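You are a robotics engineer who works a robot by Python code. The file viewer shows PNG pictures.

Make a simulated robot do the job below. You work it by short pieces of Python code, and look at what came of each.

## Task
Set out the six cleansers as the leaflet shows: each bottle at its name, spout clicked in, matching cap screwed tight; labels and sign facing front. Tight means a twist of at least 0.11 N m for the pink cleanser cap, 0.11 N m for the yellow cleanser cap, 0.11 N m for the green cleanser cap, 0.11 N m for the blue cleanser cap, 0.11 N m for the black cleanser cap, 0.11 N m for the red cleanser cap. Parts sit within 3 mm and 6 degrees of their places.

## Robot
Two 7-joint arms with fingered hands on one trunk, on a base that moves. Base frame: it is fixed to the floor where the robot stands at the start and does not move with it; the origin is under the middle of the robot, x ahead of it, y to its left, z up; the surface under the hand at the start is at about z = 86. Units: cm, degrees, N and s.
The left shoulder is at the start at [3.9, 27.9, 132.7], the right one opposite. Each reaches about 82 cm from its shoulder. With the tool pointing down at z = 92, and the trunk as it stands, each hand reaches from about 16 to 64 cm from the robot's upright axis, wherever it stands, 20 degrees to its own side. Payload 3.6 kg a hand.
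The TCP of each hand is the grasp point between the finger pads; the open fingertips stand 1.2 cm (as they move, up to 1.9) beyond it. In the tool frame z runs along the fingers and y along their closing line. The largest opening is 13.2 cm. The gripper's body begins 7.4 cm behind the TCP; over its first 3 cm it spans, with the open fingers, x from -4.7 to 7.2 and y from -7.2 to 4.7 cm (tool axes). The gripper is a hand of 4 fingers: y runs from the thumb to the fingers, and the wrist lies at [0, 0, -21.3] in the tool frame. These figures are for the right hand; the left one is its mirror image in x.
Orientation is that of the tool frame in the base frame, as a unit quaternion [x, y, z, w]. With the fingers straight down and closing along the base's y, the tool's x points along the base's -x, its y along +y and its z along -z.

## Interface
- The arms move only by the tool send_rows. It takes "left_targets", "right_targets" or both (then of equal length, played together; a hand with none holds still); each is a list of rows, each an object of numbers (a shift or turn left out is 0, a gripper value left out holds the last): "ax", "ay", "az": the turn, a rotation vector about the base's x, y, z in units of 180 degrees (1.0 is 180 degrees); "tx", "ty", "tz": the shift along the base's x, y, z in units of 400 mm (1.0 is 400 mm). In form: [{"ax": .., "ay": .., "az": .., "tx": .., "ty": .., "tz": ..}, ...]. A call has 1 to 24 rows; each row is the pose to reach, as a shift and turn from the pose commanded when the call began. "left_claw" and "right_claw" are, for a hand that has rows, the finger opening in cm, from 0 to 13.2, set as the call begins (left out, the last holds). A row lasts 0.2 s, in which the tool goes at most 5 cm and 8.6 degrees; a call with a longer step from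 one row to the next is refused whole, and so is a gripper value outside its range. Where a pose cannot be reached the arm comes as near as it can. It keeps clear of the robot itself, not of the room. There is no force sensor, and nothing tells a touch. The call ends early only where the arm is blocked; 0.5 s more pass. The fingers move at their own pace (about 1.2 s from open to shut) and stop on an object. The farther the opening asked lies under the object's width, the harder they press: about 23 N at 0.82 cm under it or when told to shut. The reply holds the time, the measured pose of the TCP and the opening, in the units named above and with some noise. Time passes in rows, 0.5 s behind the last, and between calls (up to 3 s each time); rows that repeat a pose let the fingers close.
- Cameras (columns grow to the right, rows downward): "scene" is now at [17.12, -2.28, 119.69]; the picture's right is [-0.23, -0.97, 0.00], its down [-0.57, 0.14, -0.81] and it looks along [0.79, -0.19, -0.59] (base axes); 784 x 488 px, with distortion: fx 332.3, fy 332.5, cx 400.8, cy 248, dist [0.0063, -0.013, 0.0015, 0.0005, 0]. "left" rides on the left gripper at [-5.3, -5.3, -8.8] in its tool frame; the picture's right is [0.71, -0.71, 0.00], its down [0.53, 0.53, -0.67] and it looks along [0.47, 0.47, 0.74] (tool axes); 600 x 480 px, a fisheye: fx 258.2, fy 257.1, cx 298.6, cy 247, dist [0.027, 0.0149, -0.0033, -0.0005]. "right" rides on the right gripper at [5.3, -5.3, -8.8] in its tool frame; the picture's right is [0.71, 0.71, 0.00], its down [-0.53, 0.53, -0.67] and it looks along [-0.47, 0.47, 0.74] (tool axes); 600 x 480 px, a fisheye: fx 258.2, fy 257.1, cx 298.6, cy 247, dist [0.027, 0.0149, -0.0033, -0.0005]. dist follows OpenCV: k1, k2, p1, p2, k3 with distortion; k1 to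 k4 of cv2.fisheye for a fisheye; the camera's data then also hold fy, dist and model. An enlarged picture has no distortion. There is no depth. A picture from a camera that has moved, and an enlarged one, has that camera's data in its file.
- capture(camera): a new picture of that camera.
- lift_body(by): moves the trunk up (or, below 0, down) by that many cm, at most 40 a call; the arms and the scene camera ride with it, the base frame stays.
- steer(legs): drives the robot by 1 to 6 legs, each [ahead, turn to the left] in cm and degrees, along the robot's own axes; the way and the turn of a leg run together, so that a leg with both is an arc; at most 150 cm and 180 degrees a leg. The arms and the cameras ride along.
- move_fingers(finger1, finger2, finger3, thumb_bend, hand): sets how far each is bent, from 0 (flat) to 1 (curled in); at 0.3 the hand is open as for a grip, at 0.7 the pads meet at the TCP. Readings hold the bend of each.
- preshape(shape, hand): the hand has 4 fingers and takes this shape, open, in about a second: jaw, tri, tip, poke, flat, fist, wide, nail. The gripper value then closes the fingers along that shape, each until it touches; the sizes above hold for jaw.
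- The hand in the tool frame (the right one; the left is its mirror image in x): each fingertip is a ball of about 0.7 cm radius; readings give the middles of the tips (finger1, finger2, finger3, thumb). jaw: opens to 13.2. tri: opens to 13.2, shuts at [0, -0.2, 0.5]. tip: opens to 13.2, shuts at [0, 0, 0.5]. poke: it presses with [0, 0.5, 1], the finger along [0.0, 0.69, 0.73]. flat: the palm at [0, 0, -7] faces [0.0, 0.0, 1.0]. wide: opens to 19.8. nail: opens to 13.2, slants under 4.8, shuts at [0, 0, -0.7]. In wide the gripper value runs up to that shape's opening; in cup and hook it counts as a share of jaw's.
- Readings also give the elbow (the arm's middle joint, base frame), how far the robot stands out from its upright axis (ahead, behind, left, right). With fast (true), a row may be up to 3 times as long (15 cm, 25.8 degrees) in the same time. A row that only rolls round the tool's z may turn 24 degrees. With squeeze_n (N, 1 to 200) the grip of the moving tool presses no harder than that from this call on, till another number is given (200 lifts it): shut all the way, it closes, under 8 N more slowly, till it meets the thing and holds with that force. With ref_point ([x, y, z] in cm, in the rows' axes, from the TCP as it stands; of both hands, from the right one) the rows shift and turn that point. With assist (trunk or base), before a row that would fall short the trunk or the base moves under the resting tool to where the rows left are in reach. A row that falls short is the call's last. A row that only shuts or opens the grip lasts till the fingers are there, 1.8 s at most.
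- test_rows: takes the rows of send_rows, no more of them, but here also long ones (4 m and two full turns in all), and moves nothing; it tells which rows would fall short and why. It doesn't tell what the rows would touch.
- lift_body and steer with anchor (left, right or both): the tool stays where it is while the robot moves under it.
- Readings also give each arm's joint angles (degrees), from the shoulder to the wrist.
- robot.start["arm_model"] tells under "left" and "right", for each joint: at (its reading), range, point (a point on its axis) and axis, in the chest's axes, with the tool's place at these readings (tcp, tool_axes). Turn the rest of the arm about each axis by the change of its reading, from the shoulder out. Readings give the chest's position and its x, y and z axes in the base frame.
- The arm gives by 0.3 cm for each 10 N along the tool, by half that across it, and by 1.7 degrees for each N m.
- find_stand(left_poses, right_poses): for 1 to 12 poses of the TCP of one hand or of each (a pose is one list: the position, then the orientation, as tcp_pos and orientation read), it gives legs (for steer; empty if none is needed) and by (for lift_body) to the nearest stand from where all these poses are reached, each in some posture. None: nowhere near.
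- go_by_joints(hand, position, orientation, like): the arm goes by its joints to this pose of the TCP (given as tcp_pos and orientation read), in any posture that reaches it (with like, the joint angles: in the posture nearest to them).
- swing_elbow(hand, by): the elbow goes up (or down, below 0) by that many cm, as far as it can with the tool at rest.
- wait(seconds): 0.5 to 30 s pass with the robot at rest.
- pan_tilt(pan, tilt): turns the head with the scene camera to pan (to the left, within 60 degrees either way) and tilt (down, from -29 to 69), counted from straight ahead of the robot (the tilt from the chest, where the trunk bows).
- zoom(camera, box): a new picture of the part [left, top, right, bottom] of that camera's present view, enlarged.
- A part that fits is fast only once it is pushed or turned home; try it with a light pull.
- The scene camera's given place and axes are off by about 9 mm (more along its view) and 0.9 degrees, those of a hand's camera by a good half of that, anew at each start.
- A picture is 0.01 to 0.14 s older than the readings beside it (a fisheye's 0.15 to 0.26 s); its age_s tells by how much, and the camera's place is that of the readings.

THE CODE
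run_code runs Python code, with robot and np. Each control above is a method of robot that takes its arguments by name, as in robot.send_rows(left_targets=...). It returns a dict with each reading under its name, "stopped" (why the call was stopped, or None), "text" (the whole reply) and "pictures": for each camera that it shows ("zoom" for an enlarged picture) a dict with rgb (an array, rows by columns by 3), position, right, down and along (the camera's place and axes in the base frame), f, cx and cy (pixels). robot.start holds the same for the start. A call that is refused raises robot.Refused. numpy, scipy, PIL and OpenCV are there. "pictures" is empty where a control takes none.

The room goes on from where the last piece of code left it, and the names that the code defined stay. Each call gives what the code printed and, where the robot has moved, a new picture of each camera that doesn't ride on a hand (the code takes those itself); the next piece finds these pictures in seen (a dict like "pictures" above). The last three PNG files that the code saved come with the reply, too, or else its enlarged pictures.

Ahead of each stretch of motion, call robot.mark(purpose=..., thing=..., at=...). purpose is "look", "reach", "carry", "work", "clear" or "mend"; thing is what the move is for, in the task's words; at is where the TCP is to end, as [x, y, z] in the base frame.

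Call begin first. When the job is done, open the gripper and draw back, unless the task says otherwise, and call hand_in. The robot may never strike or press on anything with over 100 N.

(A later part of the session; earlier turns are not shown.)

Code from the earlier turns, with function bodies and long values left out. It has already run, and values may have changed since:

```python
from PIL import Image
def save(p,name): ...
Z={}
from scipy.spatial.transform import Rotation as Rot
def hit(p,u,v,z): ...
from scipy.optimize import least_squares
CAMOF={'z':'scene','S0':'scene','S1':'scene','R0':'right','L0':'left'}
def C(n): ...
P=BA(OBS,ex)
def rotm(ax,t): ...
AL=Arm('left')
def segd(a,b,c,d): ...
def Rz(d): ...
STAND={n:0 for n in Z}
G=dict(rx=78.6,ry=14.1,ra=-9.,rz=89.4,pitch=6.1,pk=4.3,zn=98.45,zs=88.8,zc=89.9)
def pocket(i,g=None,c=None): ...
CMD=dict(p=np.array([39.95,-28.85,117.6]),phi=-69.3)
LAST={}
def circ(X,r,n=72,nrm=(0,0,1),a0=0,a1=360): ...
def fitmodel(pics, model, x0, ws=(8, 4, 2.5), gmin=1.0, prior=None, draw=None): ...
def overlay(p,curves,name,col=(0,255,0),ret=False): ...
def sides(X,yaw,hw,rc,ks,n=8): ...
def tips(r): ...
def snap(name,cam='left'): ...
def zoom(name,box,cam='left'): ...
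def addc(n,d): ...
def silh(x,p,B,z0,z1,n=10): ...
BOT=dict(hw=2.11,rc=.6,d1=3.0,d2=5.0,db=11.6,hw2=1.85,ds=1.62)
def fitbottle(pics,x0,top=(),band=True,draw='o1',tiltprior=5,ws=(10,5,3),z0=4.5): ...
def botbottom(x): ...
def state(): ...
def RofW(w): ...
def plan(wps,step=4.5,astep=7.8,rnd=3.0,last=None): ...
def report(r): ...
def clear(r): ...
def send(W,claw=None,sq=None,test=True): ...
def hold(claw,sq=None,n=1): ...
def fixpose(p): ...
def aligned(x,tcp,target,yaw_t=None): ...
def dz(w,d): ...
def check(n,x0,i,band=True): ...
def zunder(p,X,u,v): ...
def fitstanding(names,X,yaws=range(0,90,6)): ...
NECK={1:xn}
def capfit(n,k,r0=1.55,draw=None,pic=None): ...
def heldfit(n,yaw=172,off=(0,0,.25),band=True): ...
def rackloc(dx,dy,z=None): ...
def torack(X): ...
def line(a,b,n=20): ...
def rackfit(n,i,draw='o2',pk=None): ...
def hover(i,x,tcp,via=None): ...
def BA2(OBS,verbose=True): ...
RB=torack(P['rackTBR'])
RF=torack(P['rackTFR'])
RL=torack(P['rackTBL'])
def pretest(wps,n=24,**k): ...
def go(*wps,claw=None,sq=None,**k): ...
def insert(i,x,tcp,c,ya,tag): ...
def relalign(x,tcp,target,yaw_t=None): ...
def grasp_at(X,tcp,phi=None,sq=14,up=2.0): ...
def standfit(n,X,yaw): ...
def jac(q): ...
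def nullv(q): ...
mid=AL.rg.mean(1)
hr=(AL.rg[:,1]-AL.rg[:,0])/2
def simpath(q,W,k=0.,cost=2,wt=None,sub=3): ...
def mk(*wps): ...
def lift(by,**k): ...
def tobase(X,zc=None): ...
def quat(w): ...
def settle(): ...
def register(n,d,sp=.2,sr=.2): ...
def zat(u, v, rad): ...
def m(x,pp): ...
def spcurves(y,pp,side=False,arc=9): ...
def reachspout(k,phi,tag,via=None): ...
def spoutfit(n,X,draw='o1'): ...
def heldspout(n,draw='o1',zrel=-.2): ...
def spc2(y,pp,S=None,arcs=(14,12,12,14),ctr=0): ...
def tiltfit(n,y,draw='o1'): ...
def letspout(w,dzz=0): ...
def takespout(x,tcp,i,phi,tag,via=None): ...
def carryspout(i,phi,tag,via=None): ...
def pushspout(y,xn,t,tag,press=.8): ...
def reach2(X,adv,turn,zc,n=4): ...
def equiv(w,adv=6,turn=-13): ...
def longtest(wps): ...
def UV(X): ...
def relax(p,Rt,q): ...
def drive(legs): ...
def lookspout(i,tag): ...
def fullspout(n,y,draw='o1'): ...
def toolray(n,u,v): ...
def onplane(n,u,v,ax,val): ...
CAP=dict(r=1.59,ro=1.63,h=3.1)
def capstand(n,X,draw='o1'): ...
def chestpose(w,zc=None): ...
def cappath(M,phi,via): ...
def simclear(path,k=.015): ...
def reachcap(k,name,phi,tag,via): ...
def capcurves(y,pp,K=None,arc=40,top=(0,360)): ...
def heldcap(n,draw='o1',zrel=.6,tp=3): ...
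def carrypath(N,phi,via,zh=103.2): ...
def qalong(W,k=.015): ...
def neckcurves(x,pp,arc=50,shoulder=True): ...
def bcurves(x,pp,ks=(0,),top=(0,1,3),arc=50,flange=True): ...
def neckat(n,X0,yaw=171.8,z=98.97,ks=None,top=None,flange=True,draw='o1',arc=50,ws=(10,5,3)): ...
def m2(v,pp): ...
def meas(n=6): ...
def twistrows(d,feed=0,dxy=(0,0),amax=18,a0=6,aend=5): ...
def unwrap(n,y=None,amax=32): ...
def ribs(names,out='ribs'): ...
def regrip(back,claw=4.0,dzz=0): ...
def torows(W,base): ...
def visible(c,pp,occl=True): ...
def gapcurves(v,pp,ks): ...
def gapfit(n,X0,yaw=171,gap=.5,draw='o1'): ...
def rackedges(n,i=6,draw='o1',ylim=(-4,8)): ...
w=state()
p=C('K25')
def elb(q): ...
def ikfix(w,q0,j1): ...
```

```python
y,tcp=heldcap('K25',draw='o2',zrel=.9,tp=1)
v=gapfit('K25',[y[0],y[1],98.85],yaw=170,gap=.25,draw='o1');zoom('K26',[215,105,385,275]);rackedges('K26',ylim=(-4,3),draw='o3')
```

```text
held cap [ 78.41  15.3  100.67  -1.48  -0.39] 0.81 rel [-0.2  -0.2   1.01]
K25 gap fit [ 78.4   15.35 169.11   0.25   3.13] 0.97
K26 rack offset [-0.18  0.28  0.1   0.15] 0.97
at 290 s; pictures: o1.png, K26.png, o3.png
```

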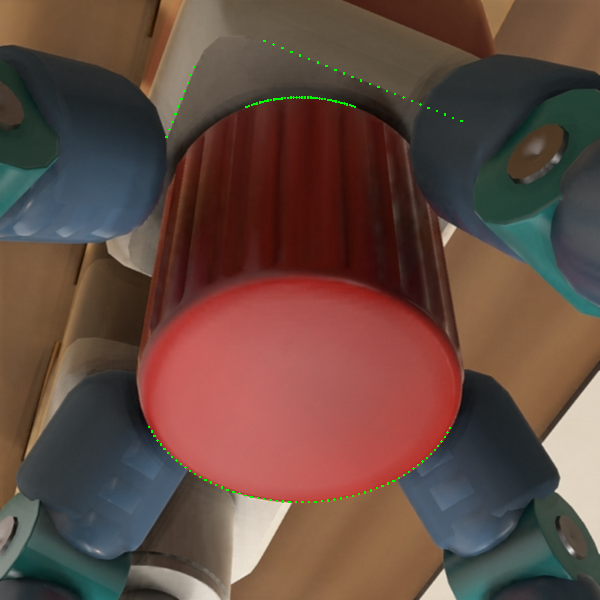

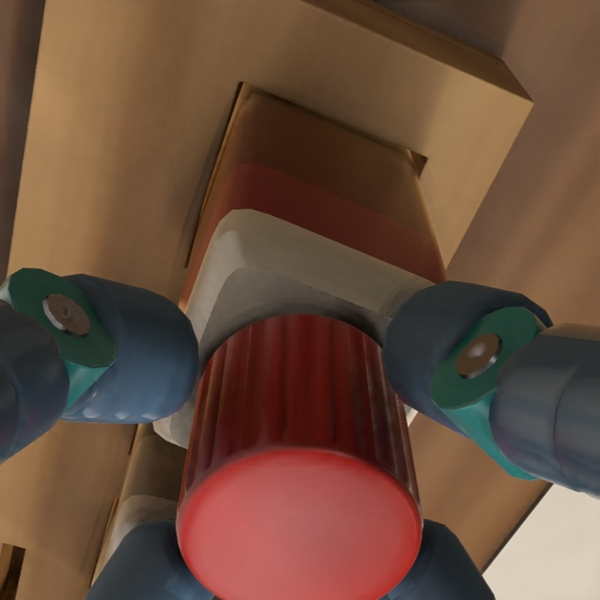

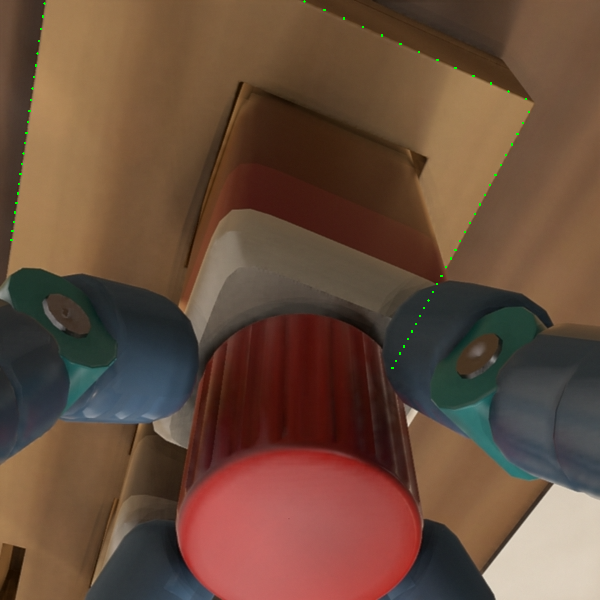

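```python
zoom('S1',[270,175,380,300],cam='scene');print(Z['S1']['rgb'].shape, Z['S1']['position'])
print({k:(CAMOF[k],STAND[k],np.round(Z[k]['position'],1)) for k in ('F0','H3','v2','p3','t2') if k in Z})
for k in ('H3','v2'): save(Z[k],k+'.png')
```

```text
(488, 784, 3) [ 19.58 -13.03 126.14]
{'F0': ('scene', 5, array([ 20.3,  -4.5, 126.2])), 'H3': ('left', 6, array([ 51.9, -36.5, 110.4])), 'v2': ('left', 5, array([ 57.9, -41.9, 111.8])), 'p3': ('left', 5, array([ 38.6, -40. , 112. ])), 't2': ('left', 5, array([ 60.8,  -6.7, 111.9]))}
at 290 s; pictures: S1.png, H3.png, v2.png
```

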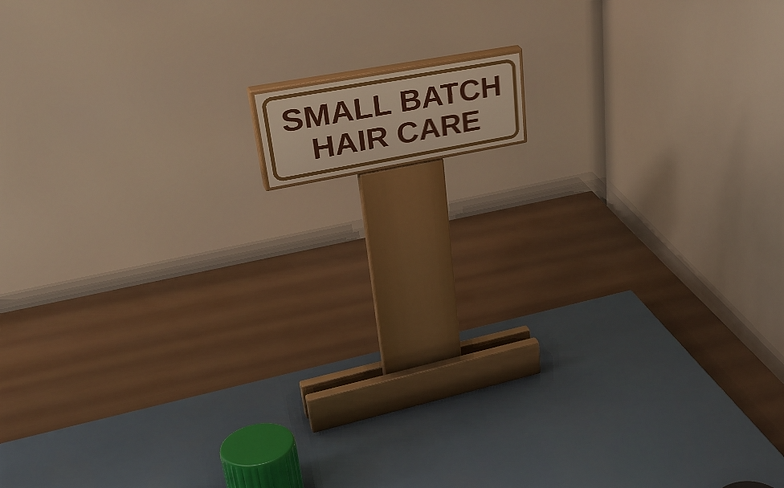

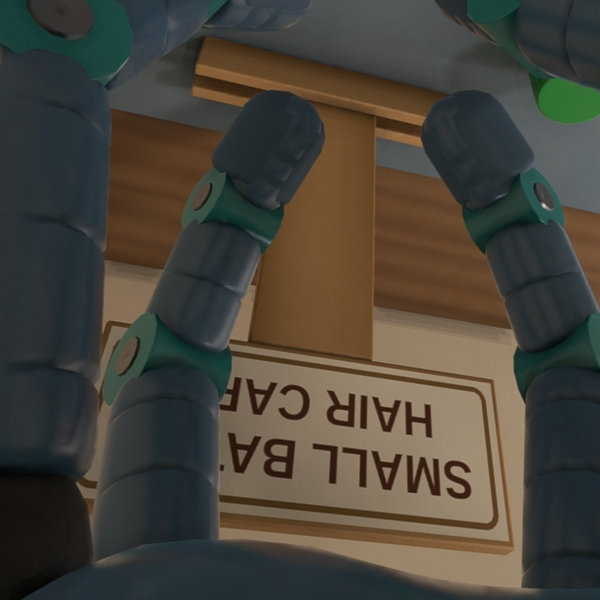

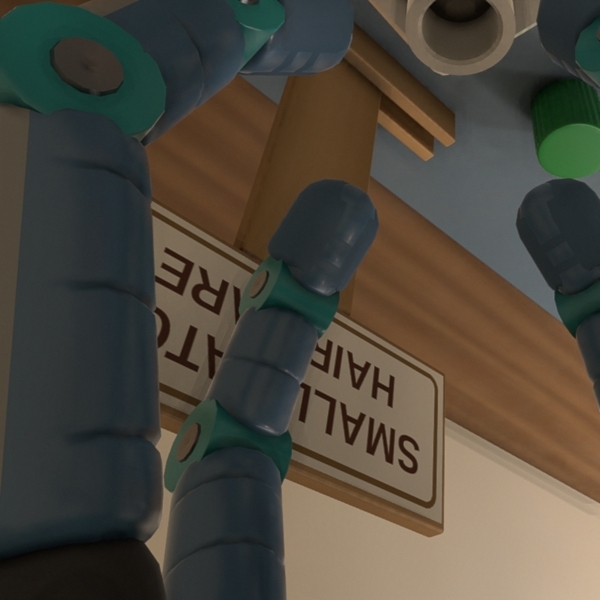

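```python
obs={'TL':[('S1',253,94),('H3',511,542),('v2',443,524),('F0',167,77)],'BL':[('S1',268,190),('H3',494,379),('v2',444,375),('F0',164,174)],'BR':[('S1',526,141),('H3',104,321),('F0',411,153)],'TR':[('S1',523,52),('F0',423,60)],'JL':[('S1',360,175),('H3',372,360),('F0',249,168)],'JR':[('S1',443,158),('H3',250,342),('F0',329,161)]}
def tri2(o):
    A=np.zeros((3,3));b=np.zeros(3);Ls=[]
    for n,u,v in o:
        p=C(n);X=hit(p,u,v,50);d=X-p['position'];d/=np.linalg.norm(d);wt=1 if CAMOF[n]=='left' else .2;M=(np.eye(3)-np.outer(d,d))*wt;A+=M;b+=M@p['position'];Ls.append((np.array(p['position']),d))
    X=np.linalg.solve(A,b);return X,[round(float(np.linalg.norm(np.cross(X-o_,d))),2) for o_,d in Ls]
for k,o in obs.items(): print(k,*tri2(o))
p=C('S1');print('holder front base',hit(p,314,432,87.1),hit(p,539,372,87.1))
```

```text
TL [ 72.76 -29.15 104.84] [0.1, 0.06, 0.09, 0.15]
BL [ 72.79 -29.09 100.3 ] [0.08, 0.08, 0.07, 0.15]
BR [ 70.96 -41.21 100.41] [0.17, 0.03, 0.17]
TR [ 69.72 -40.47 105.41] [0.02, 0.02]
JL [ 72.13 -33.17 100.33] [0.15, 0.03, 0.13]
JR [ 71.39 -36.99 100.45] [0.13, 0.03, 0.16]
holder front base [ 72.45 -29.17  87.1 ] [ 70.83 -40.97  87.1 ]
at 290 s; pictures: none, as the robot has not moved
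```

```python
P['sTL']=np.array([72.78,-29.12,104.85]);P['sBR']=np.array([70.96,-41.1,100.35])
PAR=dict(k=.015,kb=0.,m=12.,wr=20.)
def simpath2(q,W,par=None,sub=2,trace=False):
    par=par or PAR;q=np.array(q,float);Wd=[];Q=[]
    for a,b in zip(W[:-1],W[1:]): Wd+=[a+(b-a)*(i+1)/sub for i in range(sub)]
    for w in Wd:
        p,Rt=chestpose(w)
        for it in range(2):
            x,R,pts,axs=AL.fk(q);J=np.r_[np.cross(axs,x-pts).T,axs.T*20];e=np.r_[p-x,Rot.from_matrix(Rt@R.T).as_rotvec()*20]
            Jp=J.T@np.linalg.inv(J@J.T+.01*np.eye(6));dq=np.degrees(Jp@e)
            if it==0:
                g=-par['k']*(q-mid)-par['kb']*np.sign(q-mid)*np.maximum(0,np.abs(q-mid)-(hr-par['m']));dq+=(np.eye(7)-Jp@J)@g
            q=np.clip(q+dq,AL.rg[:,0],AL.rg[:,1])
        Q.append(q)
    return np.array(Q) if trace else q
def tw(w,d,**k):
    sv=dict(CMD);CMD.update(p=np.array(w[:3],float),phi=w[3],tilt=np.zeros(2));W=twistrows(d,**k);CMD.update(sv);return np.r_[[np.r_[w,0,0]],W]
sv=dict(CMD);CMD.update(p=np.array([40.14,-32.23,89.75]),phi=105.,tilt=np.zeros(2));Wc=np.r_[[state()],plan(carrypath(NECK[6],215,[[60,-19,104,.3],[76,-1,107,.6]]))];CMD.update(sv)
b=[78.55,15.5,100]
RUNS=[([18,36,-39.6,102.3,-140.5,91.6,142.3],Wc,[-51.8,35.1,61.4,97.8,-117.4,96.0,155.3]),
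([-50.4,33.8,58.8,94.4,-119.6,92.5,152.8],tw(b+[215],-125),[-54.0,36.5,55.2,94.0,-115.7,88.6,29.9]),
([-54.0,36.5,55.2,94.0,-115.7,88.6,29.9],tw(b+[90],-192),[-57.8,38.7,51.8,94.1,-112.0,83.2,-160.2]),
([-57.8,38.7,51.8,94.1,-112.0,83.2,-160.2],tw(b+[-102],317,amax=23,a0=9,aend=8),[-40.2,28.1,67.7,94.6,-131.2,102.2,145.8]),
([-57.4,38.7,51.4,94,-112.3,83.2,157.3],tw(b+[215],-117),[-55.7,37.9,52.7,93.7,-113.9,85.6,39.2]),
([-55.7,37.9,52.7,93.7,-113.9,85.6,39.2],tw(b+[98],-27),[-53.5,36.1,54.7,93.9,-116.4,88.1,11.3]),
([-53.5,36.1,54.7,93.9,-116.4,88.1,11.3],tw(b+[71],-27),[-54.4,36.5,54.1,94,-115.6,87.1,-15.5]),
([-54.4,36.5,54.1,94,-115.6,87.1,-15.5],tw(b+[44],-81,amax=14),[-55.0,36.7,53.1,94.2,-115.4,85.8,-95.1])]
for k in (0,.01,.02):
  for kb,m in ((0,12),(.1,12),(.1,20),(.3,13),(.3,18),(.05,30)):
    par=dict(k=k,kb=kb,m=m);e=[simpath2(q0,W,par)[0]-q1[0] for q0,W,q1 in RUNS];print(k,kb,m,np.round(e,1),np.round(np.sqrt(np.mean(np.square(e))),1))
```

```text
0 0 12 [ -4.8  -8.2  -8.2  25.6 -10.2  -4.7  -1.9  -6.6] 11.1
0 0.1 12 [-4.2 -7.2 -7.8 25.3 -8.4 -4.3 -1.8 -5.6] 10.6
0 0.1 20 [-2.4 -5.4 -5.7 25.  -6.6 -3.3 -0.7 -3.9] 9.8
0 0.3 13 [-2.8 -5.1 -3.7 23.7 -5.1 -3.3 -1.2 -3.6] 9.1
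0 0.3 18 [-0.  -2.4 -0.7 20.5 -2.3 -1.6  0.6 -0.9] 7.4
0 0.05 30 [-3.7 -5.6 -6.4 25.2 -7.  -3.3 -0.7 -4.1] 10.0
0.01 0 12 [-11.1 -11.8  -8.2  15.  -10.3  -7.   -4.5 -11. ] 10.3
0.01 0.1 12 [ -9.3 -10.4  -8.2  14.9 -10.3  -6.5  -4.2  -9.8] 9.7
0.01 0.1 20 [-6.6 -8.7 -8.2 15.3 -9.3 -5.5 -3.2 -8.2] 8.8
0.01 0.3 13 [-5.9 -7.7 -7.5 14.4 -7.3 -5.3 -3.4 -7.1] 7.9
0.01 0.3 18 [-2.3 -5.1 -4.9 13.4 -4.7 -3.6 -1.7 -4.6] 6.1
0.01 0.05 30 [-7.5 -9.  -8.2 14.7 -9.9 -5.6 -3.2 -8.6] 8.9
0.02 0 12 [-13.9 -12.   -8.2  -5.6 -10.3  -9.1  -6.9 -11. ] 10.0
0.02 0.1 12 [-12.9 -12.   -8.2  -3.8 -10.3  -8.5  -6.5 -11. ] 9.6
0.02 0.1 20 [-10.  -11.7  -8.2  -0.1 -10.3  -7.5  -5.5 -11. ] 8.8
0.02 0.3 13 [ -8.2 -10.1  -8.2  -0.5  -9.5  -7.1  -5.4 -10.1] 8.0
0.02 0.3 18 [-4.3 -7.6 -8.2  2.1 -7.  -5.5 -3.8 -7.9] 6.2
0.02 0.05 30 [-10.7 -12.   -8.2  -0.4 -10.3  -7.7  -5.6 -11. ] 9.0
at 290 s; pictures: none, as the robot has not moved
```

```python
def simpath2(q,W,par=None,sub=2,trace=False):
    par=par or PAR;q=np.array(q,float);Wd=[];Q=[];Wi=np.diag([1,1,1,1,par['w5'],par['w5'],par['w7']])
    for a,b in zip(W[:-1],W[1:]): Wd+=[a+(b-a)*(i+1)/sub for i in range(sub)]
    for w in Wd:
        p,Rt=chestpose(w)
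        for it in range(2):
            x,R,pts,axs=AL.fk(q);J=np.r_[np.cross(axs,x-pts).T,axs.T*20];e=np.r_[p-x,Rot.from_matrix(Rt@R.T).as_rotvec()*20]
            Jp=Wi@J.T@np.linalg.inv(J@Wi@J.T+.01*np.eye(6));dq=np.degrees(Jp@e)
            if it==0:
                g=-par['k']*(q-mid)-par['kb']*np.sign(q-mid)*np.maximum(0,np.abs(q-mid)-(hr-par['m']));dq+=(np.eye(7)-Jp@J)@g
            q=np.clip(q+dq,AL.rg[:,0],AL.rg[:,1])
        Q.append(q)
    return np.array(Q) if trace else q
def f(v):
    par=dict(k=v[0],kb=v[1],m=v[2],w5=np.exp(v[3]),w7=np.exp(v[4]));return [simpath2(q0,W,par)[0]-q1[0] for q0,W,q1 in RUNS]
import time;t0=time.time()
s=least_squares(f,[.003,.3,16,0,.7],x_scale=[.01,.2,5,1,1],max_nfev=15,diff_step=.02,bounds=([-.02,0,3,-3,-3],[.05,1.5,40,3,3]));print(s.x,s.fun.round(1),time.time()-t0)
PAR=dict(k=s.x[0],kb=s.x[1],m=s.x[2],w5=np.exp(s.x[3]),w7=np.exp(s.x[4]))
```

```text
[ 0.01  0.34 23.42  0.04  0.25] [ 0.1 -0.2  0.1 -0.   0.2 -0.8  1.  -0.3] 19.76230812072754
at 290 s; pictures: none, as the robot has not moved
```

```python
def signdist(X):
    a=P['sTL'];b=P['sBR'];u=(b-a)[:2];L=np.linalg.norm(u);u/=L;s=np.clip((X[:2]-a[:2])@u,0,L);c=np.r_[a[:2]+u*s,np.clip(X[2],87,104.9)];return np.linalg.norm(X-c)
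def leafdist(X):
    a=P['leafTR'];u=np.array([5.9,42.]);L=np.linalg.norm(u);u/=L;s=np.clip((X[:2]-a[:2])@u,0,L);c=np.r_[a[:2]+u*s,np.clip(X[2],87,112.4)];return np.linalg.norm(X-c)
def handclear(W,f):
    o=[]
    for w in W:
        b=np.radians(w[3]-45);u=np.array([np.cos(b),np.sin(b),0])
        o.append(min(f(w[:3]+u*9+[0,0,9.5])-3,f(w[:3]+[0,0,9])-7,f(w[:3]+[0,0,4])-5.5,f(w[:3])-4))
    return round(min(o),1)
def simclear(path,verbose=False,q0=None,**k):
    W=np.r_[[state()],plan(path,**k)];Q=simpath2(LAST['r']['left_joint angles'] if q0 is None else q0,W,trace=True);c=[elb(q)[1] for q in Q]
    if verbose:
        for w,q in zip(W[1:],Q[1::2]): print(w[:4].round(),q.round(),elb(q)[0].round(),round(elb(q)[1],1))
    return dict(n=len(W)-1,elb=round(float(min(c)),1),sign=float(handclear(W,signdist)),leaf=float(handclear(W,leafdist)),q=Q[-1].round().tolist(),j7=round(float(np.abs(Q[:,6]).max())),e=elb(Q[-1])[0].round().tolist())
M=P['black']
for phi in (80,110):
  for via in ([[77.5,8,104.5,.1],[73,-3,96,.22],[61,-20,96,.55]],[[77,5,105,.12],[72,-5,104,.28],[60,-21,100,.6]],[[76.5,3,106,.12],[70,-8,106,.3],[60,-22,103,.6]]):
    path=cappath(M,phi,via);print(phi,simclear(path+[[M[0],M[1],89.5,phi]]),pretest(path+[[M[0],M[1],89.5,phi]]))
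```

```text
80 {'n': 20, 'elb': 3.6, 'sign': 2.7, 'leaf': 9.2, 'q': [27.0, 33.0, -24.0, 72.0, -140.0, 87.0, 89.0], 'j7': 91, 'e': [55.0, -13.0, 114.0]} ('every row is in reach', 20)
80 {'n': 19, 'elb': 7.4, 'sign': 4.2, 'leaf': 9.3, 'q': [28.0, 37.0, -30.0, 72.0, -134.0, 84.0, 92.0], 'j7': 93, 'e': [57.0, -13.0, 116.0]} ('every row is in reach', 19)
80 {'n': 20, 'elb': 10.9, 'sign': 5.1, 'leaf': 9.3, 'q': [30.0, 39.0, -34.0, 72.0, -131.0, 82.0, 94.0], 'j7': 95, 'e': [57.0, -13.0, 116.0]} ('every row is in reach', 20)
110 {'n': 23, 'elb': 3.6, 'sign': 4.9, 'leaf': 9.2, 'q': [27.0, 33.0, -24.0, 72.0, -139.0, 87.0, 119.0], 'j7': 120, 'e': [56.0, -13.0, 115.0]} ('every row is in reach', 23)
110 {'n': 22, 'elb': 7.7, 'sign': 6.2, 'leaf': 9.3, 'q': [29.0, 37.0, -30.0, 72.0, -134.0, 84.0, 122.0], 'j7': 123, 'e': [57.0, -13.0, 116.0]} ('every row is in reach', 22)
110 {'n': 23, 'elb': 10.9, 'sign': 6.7, 'leaf': 9.3, 'q': [30.0, 39.0, -34.0, 72.0, -131.0, 82.0, 124.0], 'j7': 125, 'e': [57.0, -13.0, 116.0]} ('every row is in reach', 23)
at 290 s; pictures: scene
```

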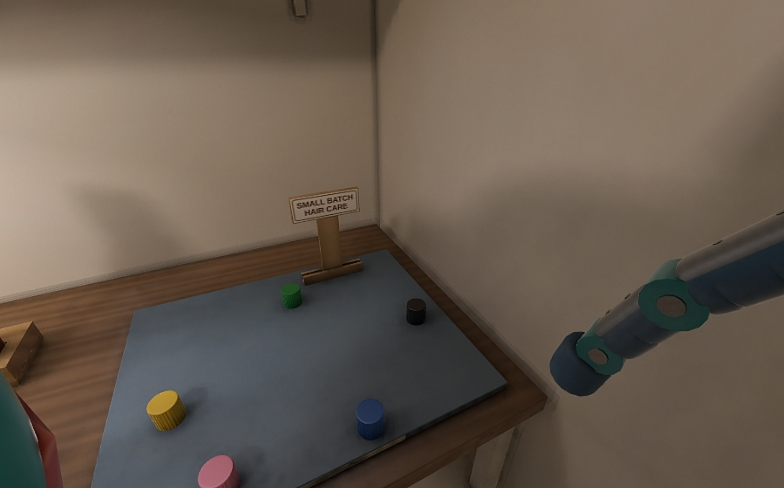

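```python
via=[[76.5,3,106,.12],[70,-8,106,.3],[60,-22,103,.6]];path=cappath(M,110,via);print(simclear(path,True))
```

```text
[ 79.  16. 102. -31.] [ -55.   37.   56.   96. -115.   89.  -90.] [ 53.  28. 125.] 11.5
[ 78.  14. 105. -26.] [ -55.   38.   59.  100. -114.   94.  -81.] [ 53.  28. 125.] 12.9
[ 78.   9. 105. -22.] [ -51.   40.   57.  105. -115.   97.  -69.] [ 55.  27. 124.] 12.5
[ 77.   5. 106. -17.] [ -48.   43.   54.  108. -115.   99.  -58.] [ 56.  25. 124.] 12.2
[ 75.   1. 106. -11.] [ -46.   46.   50.  112. -115.  100.  -43.] [ 58.  24. 124.] 11.9
[ 73.  -2. 106.  -3.] [ -44.   48.   46.  116. -114.  100.  -28.] [ 59.  22. 124.] 11.8
[ 71.  -6. 106.   5.] [ -41.   52.   41.  119. -114.   99.  -12.] [ 60.  21. 124.] 11.6
[ 70.  -9. 106.  12.] [ -38.   55.   35.  121. -113.   98.    2.] [ 62.  19. 124.] 11.7
[ 68. -11. 105.  20.] [ -34.   58.   30.  122. -114.   97.   16.] [ 63.  17. 124.] 11.7
[ 66. -14. 105.  28.] [ -30.   60.   23.  123. -114.   96.   29.] [ 64.  15. 124.] 11.8
[ 64. -16. 104.  35.] [ -24.   62.   17.  123. -115.   96.   42.] [ 65.  13. 124.] 11.8
[ 62. -19. 104.  43.] [ -18.   63.    9.  122. -116.   96.   55.] [ 66.  10. 123.] 11.7
[ 61. -21. 103.  51.] [ -11.   63.    2.  121. -117.   96.   66.] [ 66.   7. 123.] 12.0
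[ 59. -24. 102.  58.] [  -3.   62.   -4.  118. -118.   96.   76.] [ 66.   4. 122.] 12.8
[ 58. -27. 101.  66.] [   3.   60.  -10.  114. -120.   96.   85.] [ 66.   1. 121.] 14.0
[ 57. -30. 100.  73.] [   9.   57.  -16.  109. -122.   96.   93.] [ 65.  -2. 120.] 15.7
[ 56. -32.  99.  81.] [  15.   54.  -20.  104. -124.   96.  101.] [ 64.  -4. 119.] 17.7
[ 55. -35.  98.  89.] [  20.   51.  -23.   98. -125.   95.  108.] [ 63.  -7. 119.] 19.8
[ 55. -38.  97.  96.] [  25.   47.  -26.   91. -127.   94.  114.] [ 61. -10. 118.] 22.1
[ 54. -40.  96. 103.] [  28.   44.  -28.   85. -129.   92.  120.] [ 60. -12. 118.] 23.7
[ 53. -41.  95. 108.] [  29.   42.  -30.   82. -130.   90.  124.] [ 59. -13. 118.] 24.5
[ 53. -41.  94. 110.] [  30.   42.  -31.   80. -130.   89.  126.] [ 59. -13. 118.] 24.8
{'n': 22, 'elb': 10.9, 'sign': 6.7, 'leaf': 9.3, 'q': [30.0, 42.0, -31.0, 80.0, -130.0, 89.0, 126.0], 'j7': 126, 'e': [59.0, -13.0, 118.0]}
at 290 s; pictures: none, as the robot has not moved
```

```python
x,tcp=reachcap('black','black cleanser',110,'L1',via);snap('L0');Image.open('o1.png').save('o1.png')
```

```text
('every row is in reach', 23)
t 295.7 stop None cmd [ 52.87 -41.4   94.   110.     0.     0.  ] err [ 0.01 -0.02  0.1 ] rot [0.07 0.09 0.04] w 4.82 
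   q [26.7, 36.4, -21.3, 81.1, -137.0, 94.9, 122.0] elb [56.92, -12.77, 115.28] clr 25.1
settled err [ 0.02 -0.02  0.1 ] w 4.82
cap [ 53.07 -41.29  90.32] 0.81 d [ 0.22  0.24 -3.73]
('every row is in reach', 3)
at 296 s; pictures: scene, L1.png, L0.png, o1.png
```

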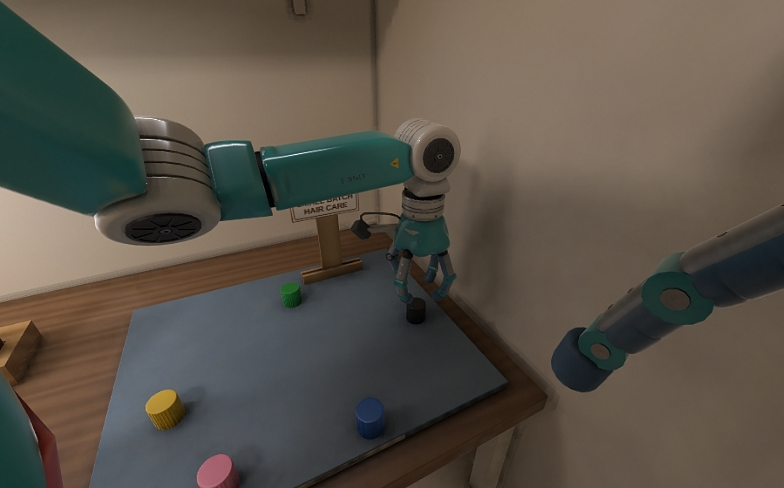

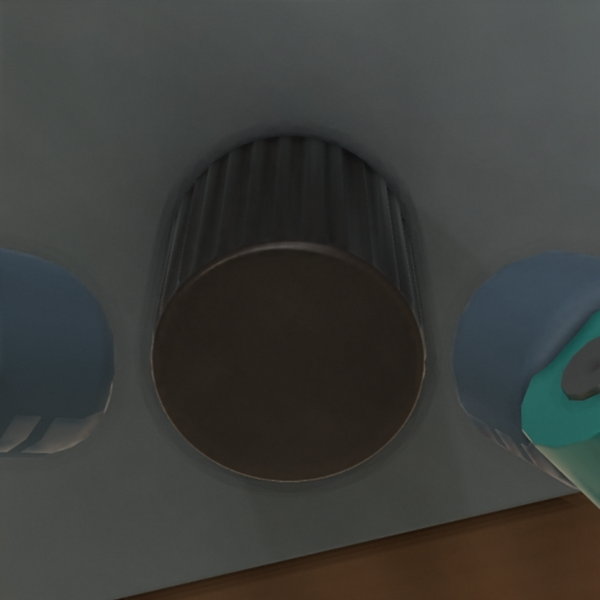

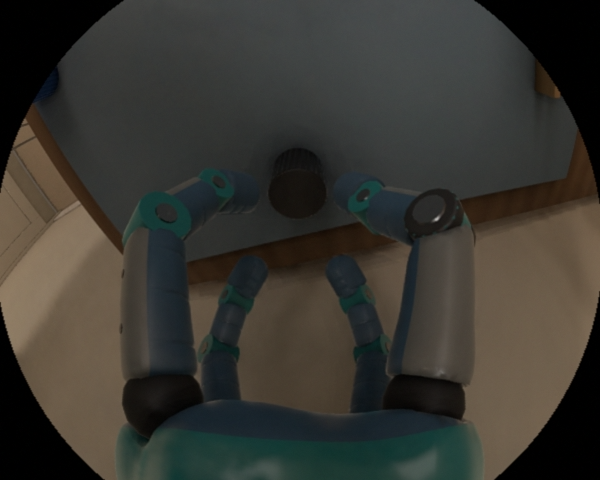

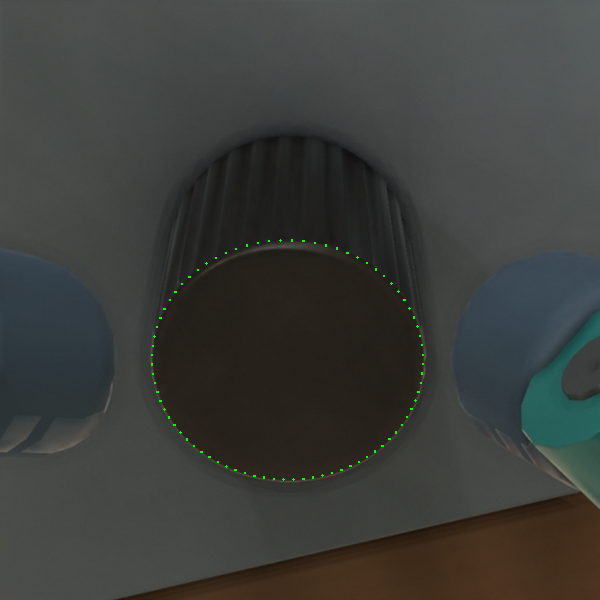

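```python
sv=dict(CMD);CMD.update(p=np.array([78.61,15.54,99.7]),phi=-32.5,tilt=np.zeros(2));Wc=np.r_[[state()],plan(cappath(M,110,via))];CMD.update(sv)
RUNS.append(([-54.6,36.8,53.4,93.8,-115.6,86.2,-91.6],Wc,[26.7,36.4,-21.3,81.1,-137.0,94.9,122.0]))
grasp_at(x-[0,0,.6],tcp,sq=12,up=2.5);y,tcp=heldcap('L2',draw='o2',tp=1)
def refit():
    def f(v):
        par=dict(k=v[0],kb=v[1],m=v[2],w5=np.exp(v[3]),w7=np.exp(v[4]));o=[]
        for q0,W,q1 in RUNS: d=simpath2(q0,W,par)-q1;o+=[d[0],d[2]]
        return o
    s=least_squares(f,[PAR['k'],PAR['kb'],PAR['m'],np.log(PAR['w5']),np.log(PAR['w7'])],x_scale=[.01,.2,5,1,1],max_nfev=10,diff_step=.03,bounds=([-.02,0,3,-3,-3],[.05,1.5,45,3,3]));print(s.x.round(4),s.fun.round(1))
    PAR.update(k=s.x[0],kb=s.x[1],m=s.x[2],w5=np.exp(s.x[3]),w7=np.exp(s.x[4]))
refit()
N=NECK[5]+[.08,.3,0]
for phi in (215,228):
  for via in ([[60,-21,105,.35],[75,-1,108,.6],[78.3,13,106.5,.85]],[[60,-21,107,.35],[75,-1,110,.6],[78.3,13,108,.85]]):
    path=carrypath(N,phi,via);print(phi,simclear(path),pretest(path))
```

```text
t 297.2 stop None cmd [ 53.08 -41.23  89.7  110.     0.     0.  ] err [ 0.04  0.03 -0.04] rot [0.2  0.28 0.2 ] w 4.82 
   q [25.9, 34.3, -23.3, 74.3, -138.8, 88.1, 119.5] elb [55.84, -12.49, 114.46] clr 25.0
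t 298.5 stop None cmd [ 53.08 -41.23  89.7  110.     0.     0.  ] err [0.03 0.02 0.  ] rot [0.07 0.09 0.11] w 2.63 
   q [25.9, 34.3, -23.3, 74.5, -138.8, 88.2, 119.6] elb [55.84, -12.49, 114.46] clr 25.0
[[-2.09, -0.03, 0.51], [0.04, 2.01, 0.52], [1.89, 0.02, 0.51], [-0.05, -1.89, 0.46]]
held cap [ 53.02 -41.25  90.29   0.98  -0.39] 0.81 rel [0.01 0.06 0.61]
[ 0.02  0.19 19.43  1.18  1.12] [ 0.2 -0.4  0.3 -0.5  0.5 -0.4  0.3 -0.2  0.5  0.6 -1.2 -0.9  0.7  0.6 -0.5 -0.   0.1 -0. ]
215 {'n': 20, 'elb': 11.1, 'sign': 9.2, 'leaf': 4.4, 'q': [-52.0, 34.0, 67.0, 89.0, -119.0, 96.0, 143.0], 'j7': 165, 'e': [51.0, 28.0, 123.0]} ('every row is in reach', 20)
215 {'n': 20, 'elb': 10.9, 'sign': 9.6, 'leaf': 4.4, 'q': [-52.0, 33.0, 68.0, 89.0, -120.0, 97.0, 142.0], 'j7': 165, 'e': [51.0, 28.0, 122.0]} ('every row is in reach', 20)
228 {'n': 20, 'elb': 10.9, 'sign': 9.2, 'leaf': 4.6, 'q': [-52.0, 33.0, 68.0, 89.0, -120.0, 97.0, 155.0], 'j7': 169, 'e': [51.0, 28.0, 122.0]} ('every row is in reach', 20)
228 {'n': 21, 'elb': 10.7, 'sign': 9.6, 'leaf': 4.6, 'q': [-51.0, 33.0, 69.0, 89.0, -121.0, 98.0, 155.0], 'j7': 170, 'e': [51.0, 27.0, 122.0]} ('every row is in reach', 21)
at 299 s; pictures: scene, L2.png, o2.png
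```

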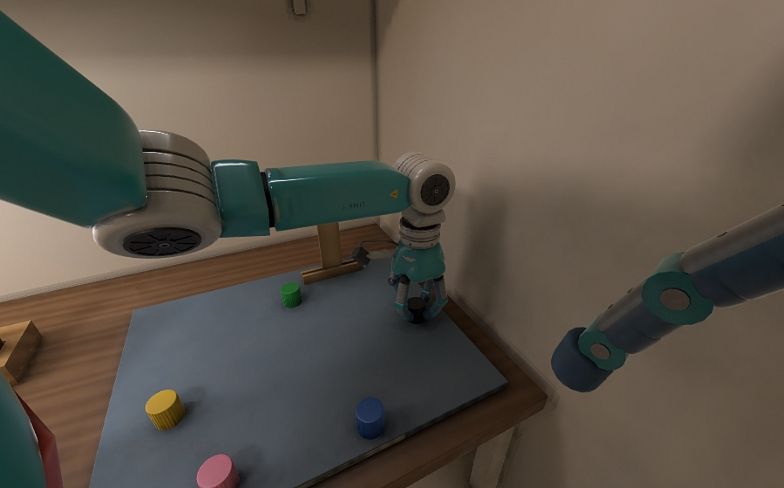

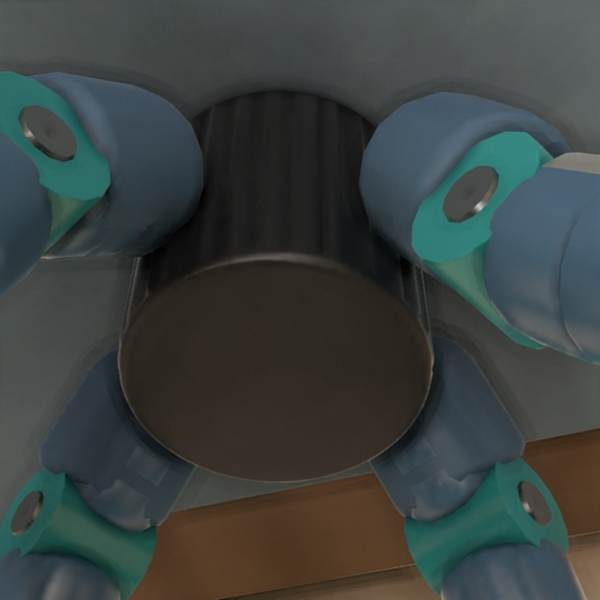

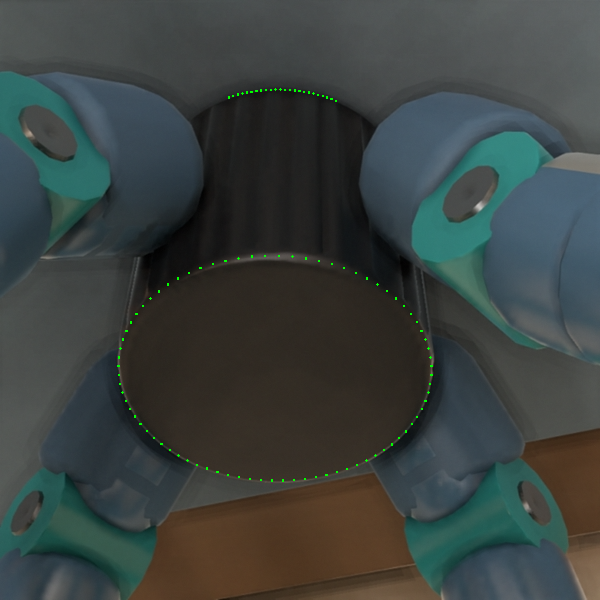

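```python
def carrycap(i,name,phi,via,tag,off=(.08,.3,0)):
    N=NECK[i]+off;path=carrypath(N,phi,via,zh=103.3);s=simclear(path);t=pretest(path);print(s,t);assert t[0].startswith('every') and s['elb']>8.5 and s['j7']<170
    robot.mark(purpose='carry',thing=name+' cleanser cap',at=[float(N[0]),float(N[1]),100.3])
    q0=LAST['r']['left_joint angles'];Wc=np.r_[[state()],plan(path)];r=go(*path);RUNS.append((q0,Wc,r['left_joint angles']));settle()
    return measure(N,tag)
def m3(v,pp,arc=48):
    X=v[:3];b=np.degrees(np.arctan2(*(pp['position']-X)[1::-1]));yaw=v[3]
    cs=[circ(X-[0,0,BOT['ds']],1.2,50,a0=b-arc,a1=b+arc)]
    cs+=sides(X-[0,0,BOT['d1']-.0+.06],yaw,BOT['hw'],.6,[0],n=14)+sides(X-[0,0,BOT['ds']],yaw,1.82,.6,[0],n=14)
    s=sides(X-[0,0,BOT['ds']],yaw,1.82,.6,[1,3],n=30)
    cs+=[c[np.argsort(np.linalg.norm(c-pp['position'],axis=1))[:12]] for c in s]
    return cs
def measure(N,tag,z=98.85):
    y,tcp=heldcap(tag+'a',draw='o2',tp=1);zoom(tag+'b',[240,125,360,230]);p=C(tag+'b');best=None
    for dx in (-.3,0,.3):
      for dy in (-.3,0,.3):
        v,i=fitmodel([p],lambda v,pp:m3(np.r_[v[:2],z,v[2]],pp),[N[0]+dx,N[1]+dy,171.8],ws=(14,7,3),gmin=.4,prior=[9,9,3])
        if best is None or i>best[1]: best=(v,i)
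    v,i=best;overlay(p,m3(np.r_[v[:2],z,v[2]],p),'o1');v2,i2=fitmodel([p],m3,[v[0],v[1],z,v[2]],ws=(5,3),gmin=.4)
    print('neck',v,i,'free z',v2,i2,'neck-cap',v[:2]-y[:2]);return np.r_[v[:2],z],y,tcp
Xn,y,tcp=carrycap(5,'black',232,[[60,-21,105,.22],[75,-1,108,.48],[78.3,13,106.5,.78]],'L3')
```

```text
{'n': 22, 'elb': 10.7, 'sign': 9.2, 'leaf': 4.7, 'q': [-51.0, 33.0, 69.0, 89.0, -121.0, 98.0, 159.0], 'j7': 159, 'e': [51.0, 27.0, 122.0]} ('every row is in reach', 22)
t 303.4 stop None cmd [ 79.51  21.45 103.3  232.     0.     0.  ] err [-0.05 -0.05 -0.02] rot [-0.1  -0.05 -0.05] w 2.69 
   q [-53.3, 33.6, 66.7, 88.8, -117.6, 95.4, 160.1] elb [51.48, 28.09, 123.06] clr 11.3
settled err [-0.07 -0.05  0.  ] w 2.69
held cap [ 79.51  21.24 104.     0.25  -0.29] 0.77 rel [-0.09 -0.08  0.75]
neck [ 79.56  21.4  171.61] 0.65 free z [ 79.58  21.43  98.67 173.48] 0.62 neck-cap [0.05 0.15]
at 304 s; pictures: scene, o2.png, L3b.png, o1.png
```

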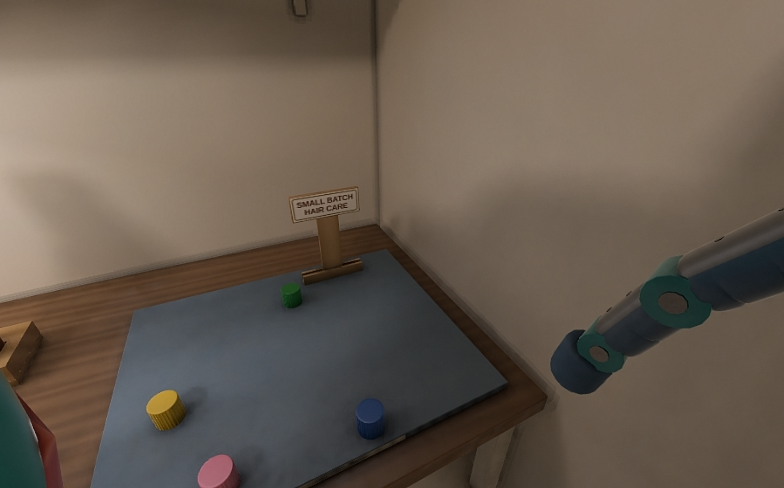

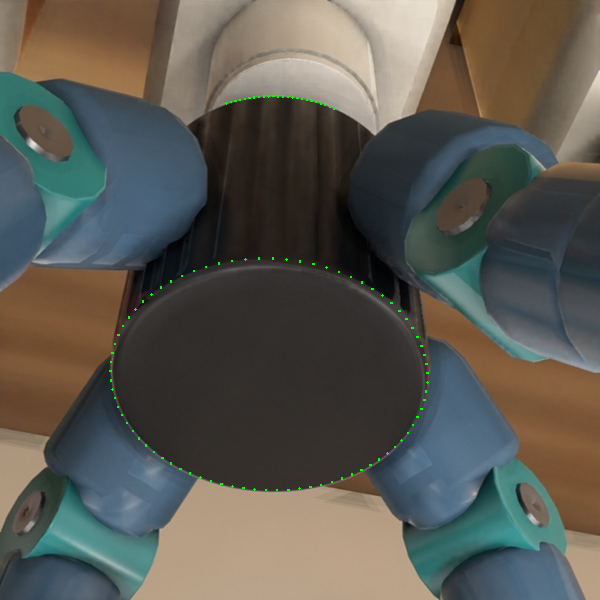

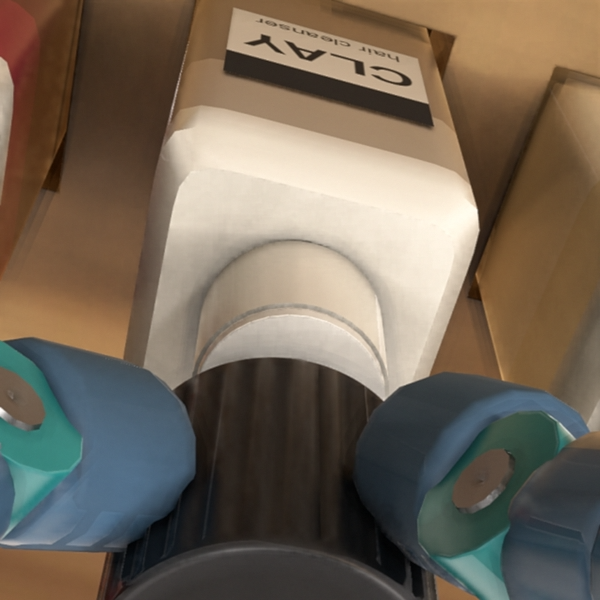

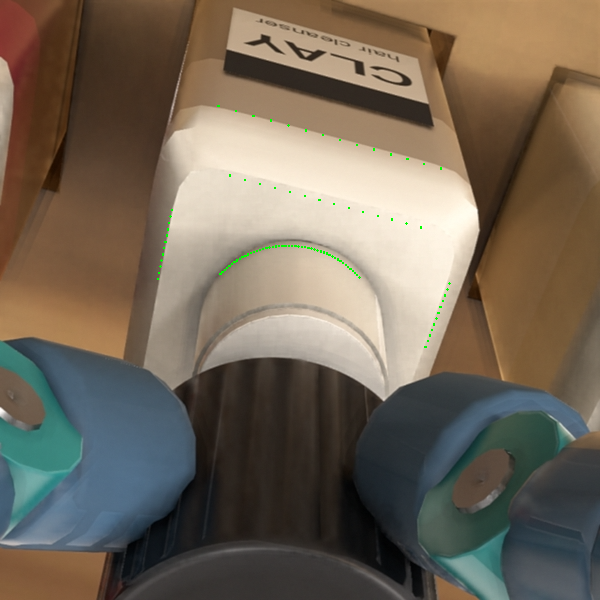

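```python
def capgap(tag,yaw=171,gap=.5,draw='o1'):
    y,tcp=heldcap(tag,draw='o2',zrel=.85,tp=1);return gapfit(tag,[y[0],y[1],98.85],yaw=yaw,gap=gap,draw=draw),tcp
def seat(d,z,tag):
    w=state();w[:2]+=d;w1=w.copy();w1[2]-=.4;w2=w.copy();w2[2]=101.4;w[2]=z
    go(w1,w2,w,last=.15,rnd=.3,step=3);return capgap(tag,gap=.74)
v,tcp=seat([.03,.13],100.2,'L4')
```

```text
t 305.2 stop None cmd [ 79.54  21.58 100.2  232.     0.     0.  ] err [-0.03 -0.05 -0.07] rot [-0.26 -0.25  0.21] w 2.78 
   q [-51.4, 32.3, 64.0, 86.2, -120.0, 91.7, 159.0] elb [50.93, 27.39, 122.23] clr 9.5
held cap [ 79.39  21.3  101.05   2.22  -0.75] 0.78 rel [-0.19 -0.15  0.95]
L4 gap fit [ 79.36  21.35 171.95   0.92   2.94] 0.9
at 305 s; pictures: scene, L4.png, o2.png, o1.png
```

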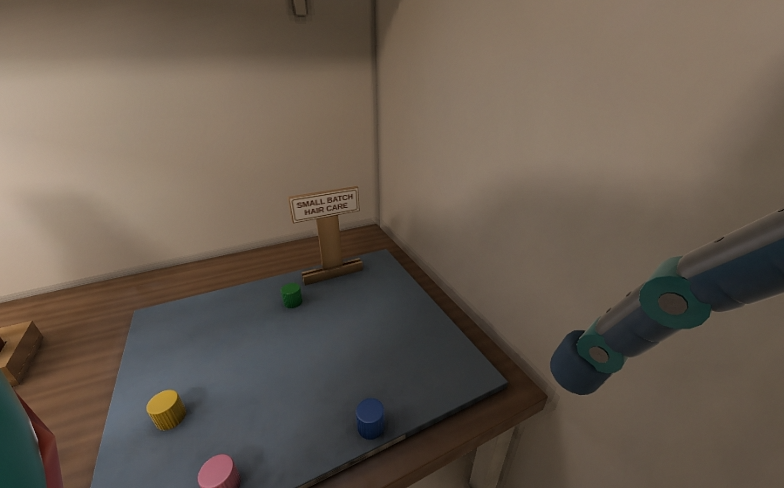

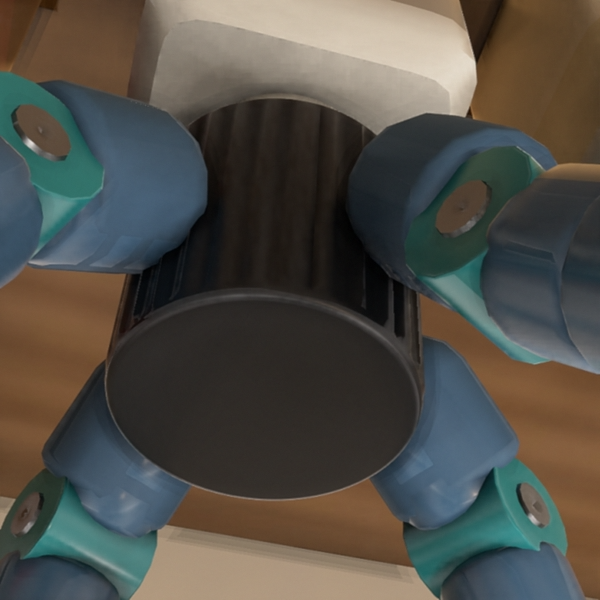

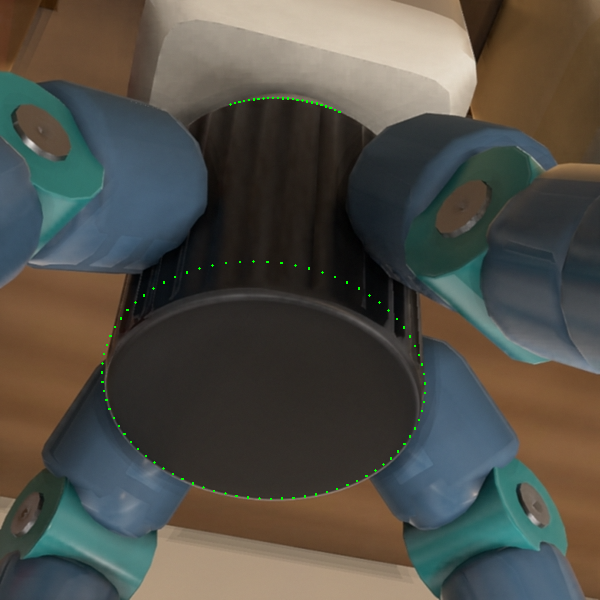

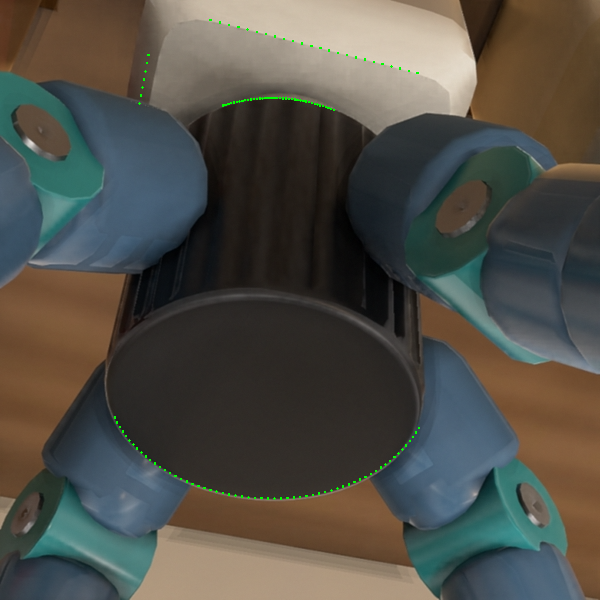

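```python
CAP2=dict(CAP);CAP2['h']=3.08
def captilt(n,draw='o2'):
    p=C(n);best=None
    def m(y,pp):
        R=Rot.from_rotvec(np.radians([y[3],y[4],0])).as_matrix();b=np.degrees(np.arctan2(*(pp['position']-y[:3])[1::-1]))
        cs=[circ(np.zeros(3),1.59,60,a0=b+80,a1=b+280),circ(np.zeros(3),1.56,30,a0=b-70,a1=b+70),circ([0,0,-3.08],1.62,24,a0=b-22,a1=b+22)]
        return [c@R.T+y[:3] for c in cs]
    for tx,ty in[(0,0),(4,0),(-4,0),(0,4),(0,-4),(3,5),(-3,5)]:
      for zr in (.7,1.):
        y,i=fitmodel([p],m,np.r_[p['tcp']+[ty*.02,-tx*.02,zr],tx,ty],ws=(16,8,4,2.5),gmin=.4)
        if best is None or i>best[1]: best=(y,i)
    y,i=best;overlay(p,m(y,p),draw);R=Rot.from_rotvec(np.radians([y[3],y[4],0]));print(n,'cap',y,i,'bottom',y[:3]+R.apply([0,0,-3.08]),'tcp',p['tcp']);return y
captilt('K8');captilt('L3a');y=captilt('L4')
zoom('L5',[225,100,375,250]);p=C('L5')
def m4(v,pp):
    X=v[:3];yaw=v[3]
    cs=sides(X-[0,0,BOT['d1']+.06],yaw,BOT['hw'],.6,[0],n=14)+sides(X-[0,0,BOT['ds']],yaw,1.82,.6,[0],n=14)
    s=sides(X-[0,0,BOT['ds']],yaw,1.82,.6,[1,3],n=30)
    cs+=[c[np.argsort(np.linalg.norm(c-pp['position'],axis=1))[:8]] for c in s]
    return cs
print(fitmodel([p],lambda v,pp:m4(np.r_[v[:2],98.85,v[2]],pp),[79.45,21.4,171.8],ws=(14,7,3),gmin=.4,draw='o1'))
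```

```text
K8 cap [ 78.64  15.24 101.04   0.46  -0.41] 0.92 bottom [78.66 15.27 97.96] tcp [ 78.7   15.29 100.31]
L3a cap [ 79.6   21.26 103.93  -0.15  -0.17] 0.89 bottom [ 79.61  21.26 100.85] tcp [ 79.61  21.32 103.25]
L4 cap [ 79.65  21.29 100.94   2.98   3.7 ] 0.89 bottom [79.45 21.45 97.88] tcp [ 79.57  21.45 100.11]
(array([ 79.47,  21.39, 171.85]), 0.55)
at 305 s; pictures: o2.png, L5.png, o1.png
```

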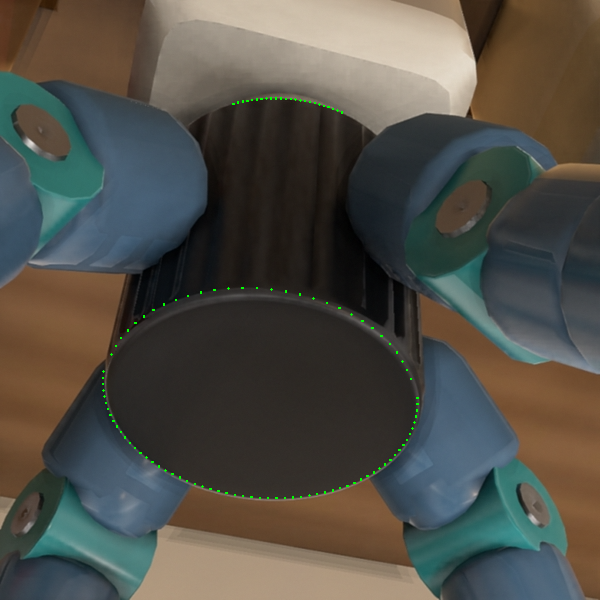

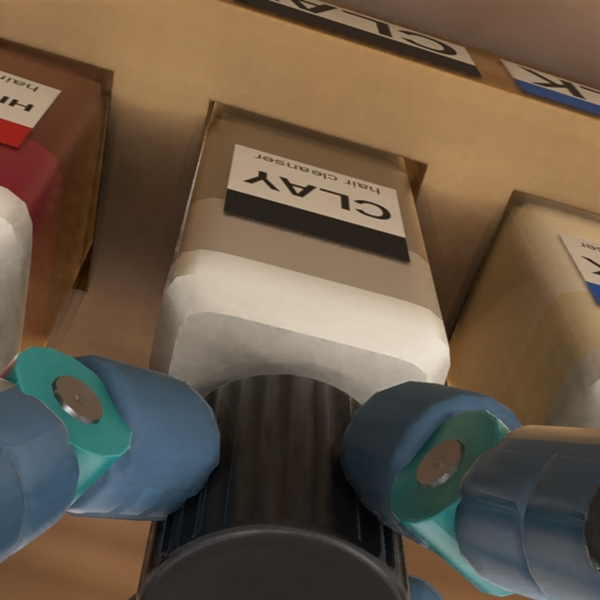

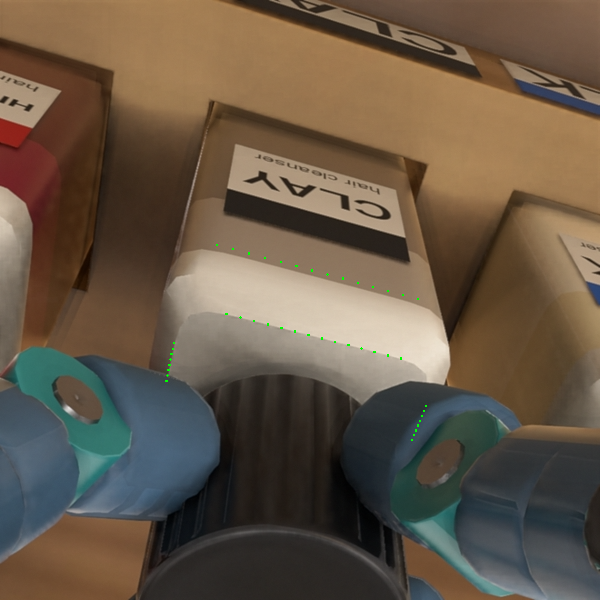

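```python
robot.mark(purpose='mend',thing='black cleanser cap',at=[79.45,21.5,100.2])
w=state();w[:2]+=[-.1,-.03];send([w,w],claw=4.0);zoom('L6',[235,165,365,305]);y=captilt('L6');v=gapfit('L6',[y[0],y[1],98.85],yaw=171.8,gap=.74,draw='o1')
```

```text
t 306.5 stop None cmd [ 79.44  21.55 100.2  232.     0.     0.  ] err [-0.09 -0.01 -0.08] rot [-0.21 -0.1   0.21] w 3.97 
   q [-50.7, 31.8, 64.7, 86.3, -120.9, 92.6, 158.5] elb [51.21, 27.23, 121.78] clr 9.2
L6 cap [ 79.48  21.39 101.03  -0.41   0.46] 0.9 bottom [79.45 21.36 97.96] tcp [ 79.49  21.41 100.11]
L6 gap fit [ 79.44  21.38 172.02   0.75   3.07] 0.9
at 306 s; pictures: scene, L6.png, o2.png, o1.png
```

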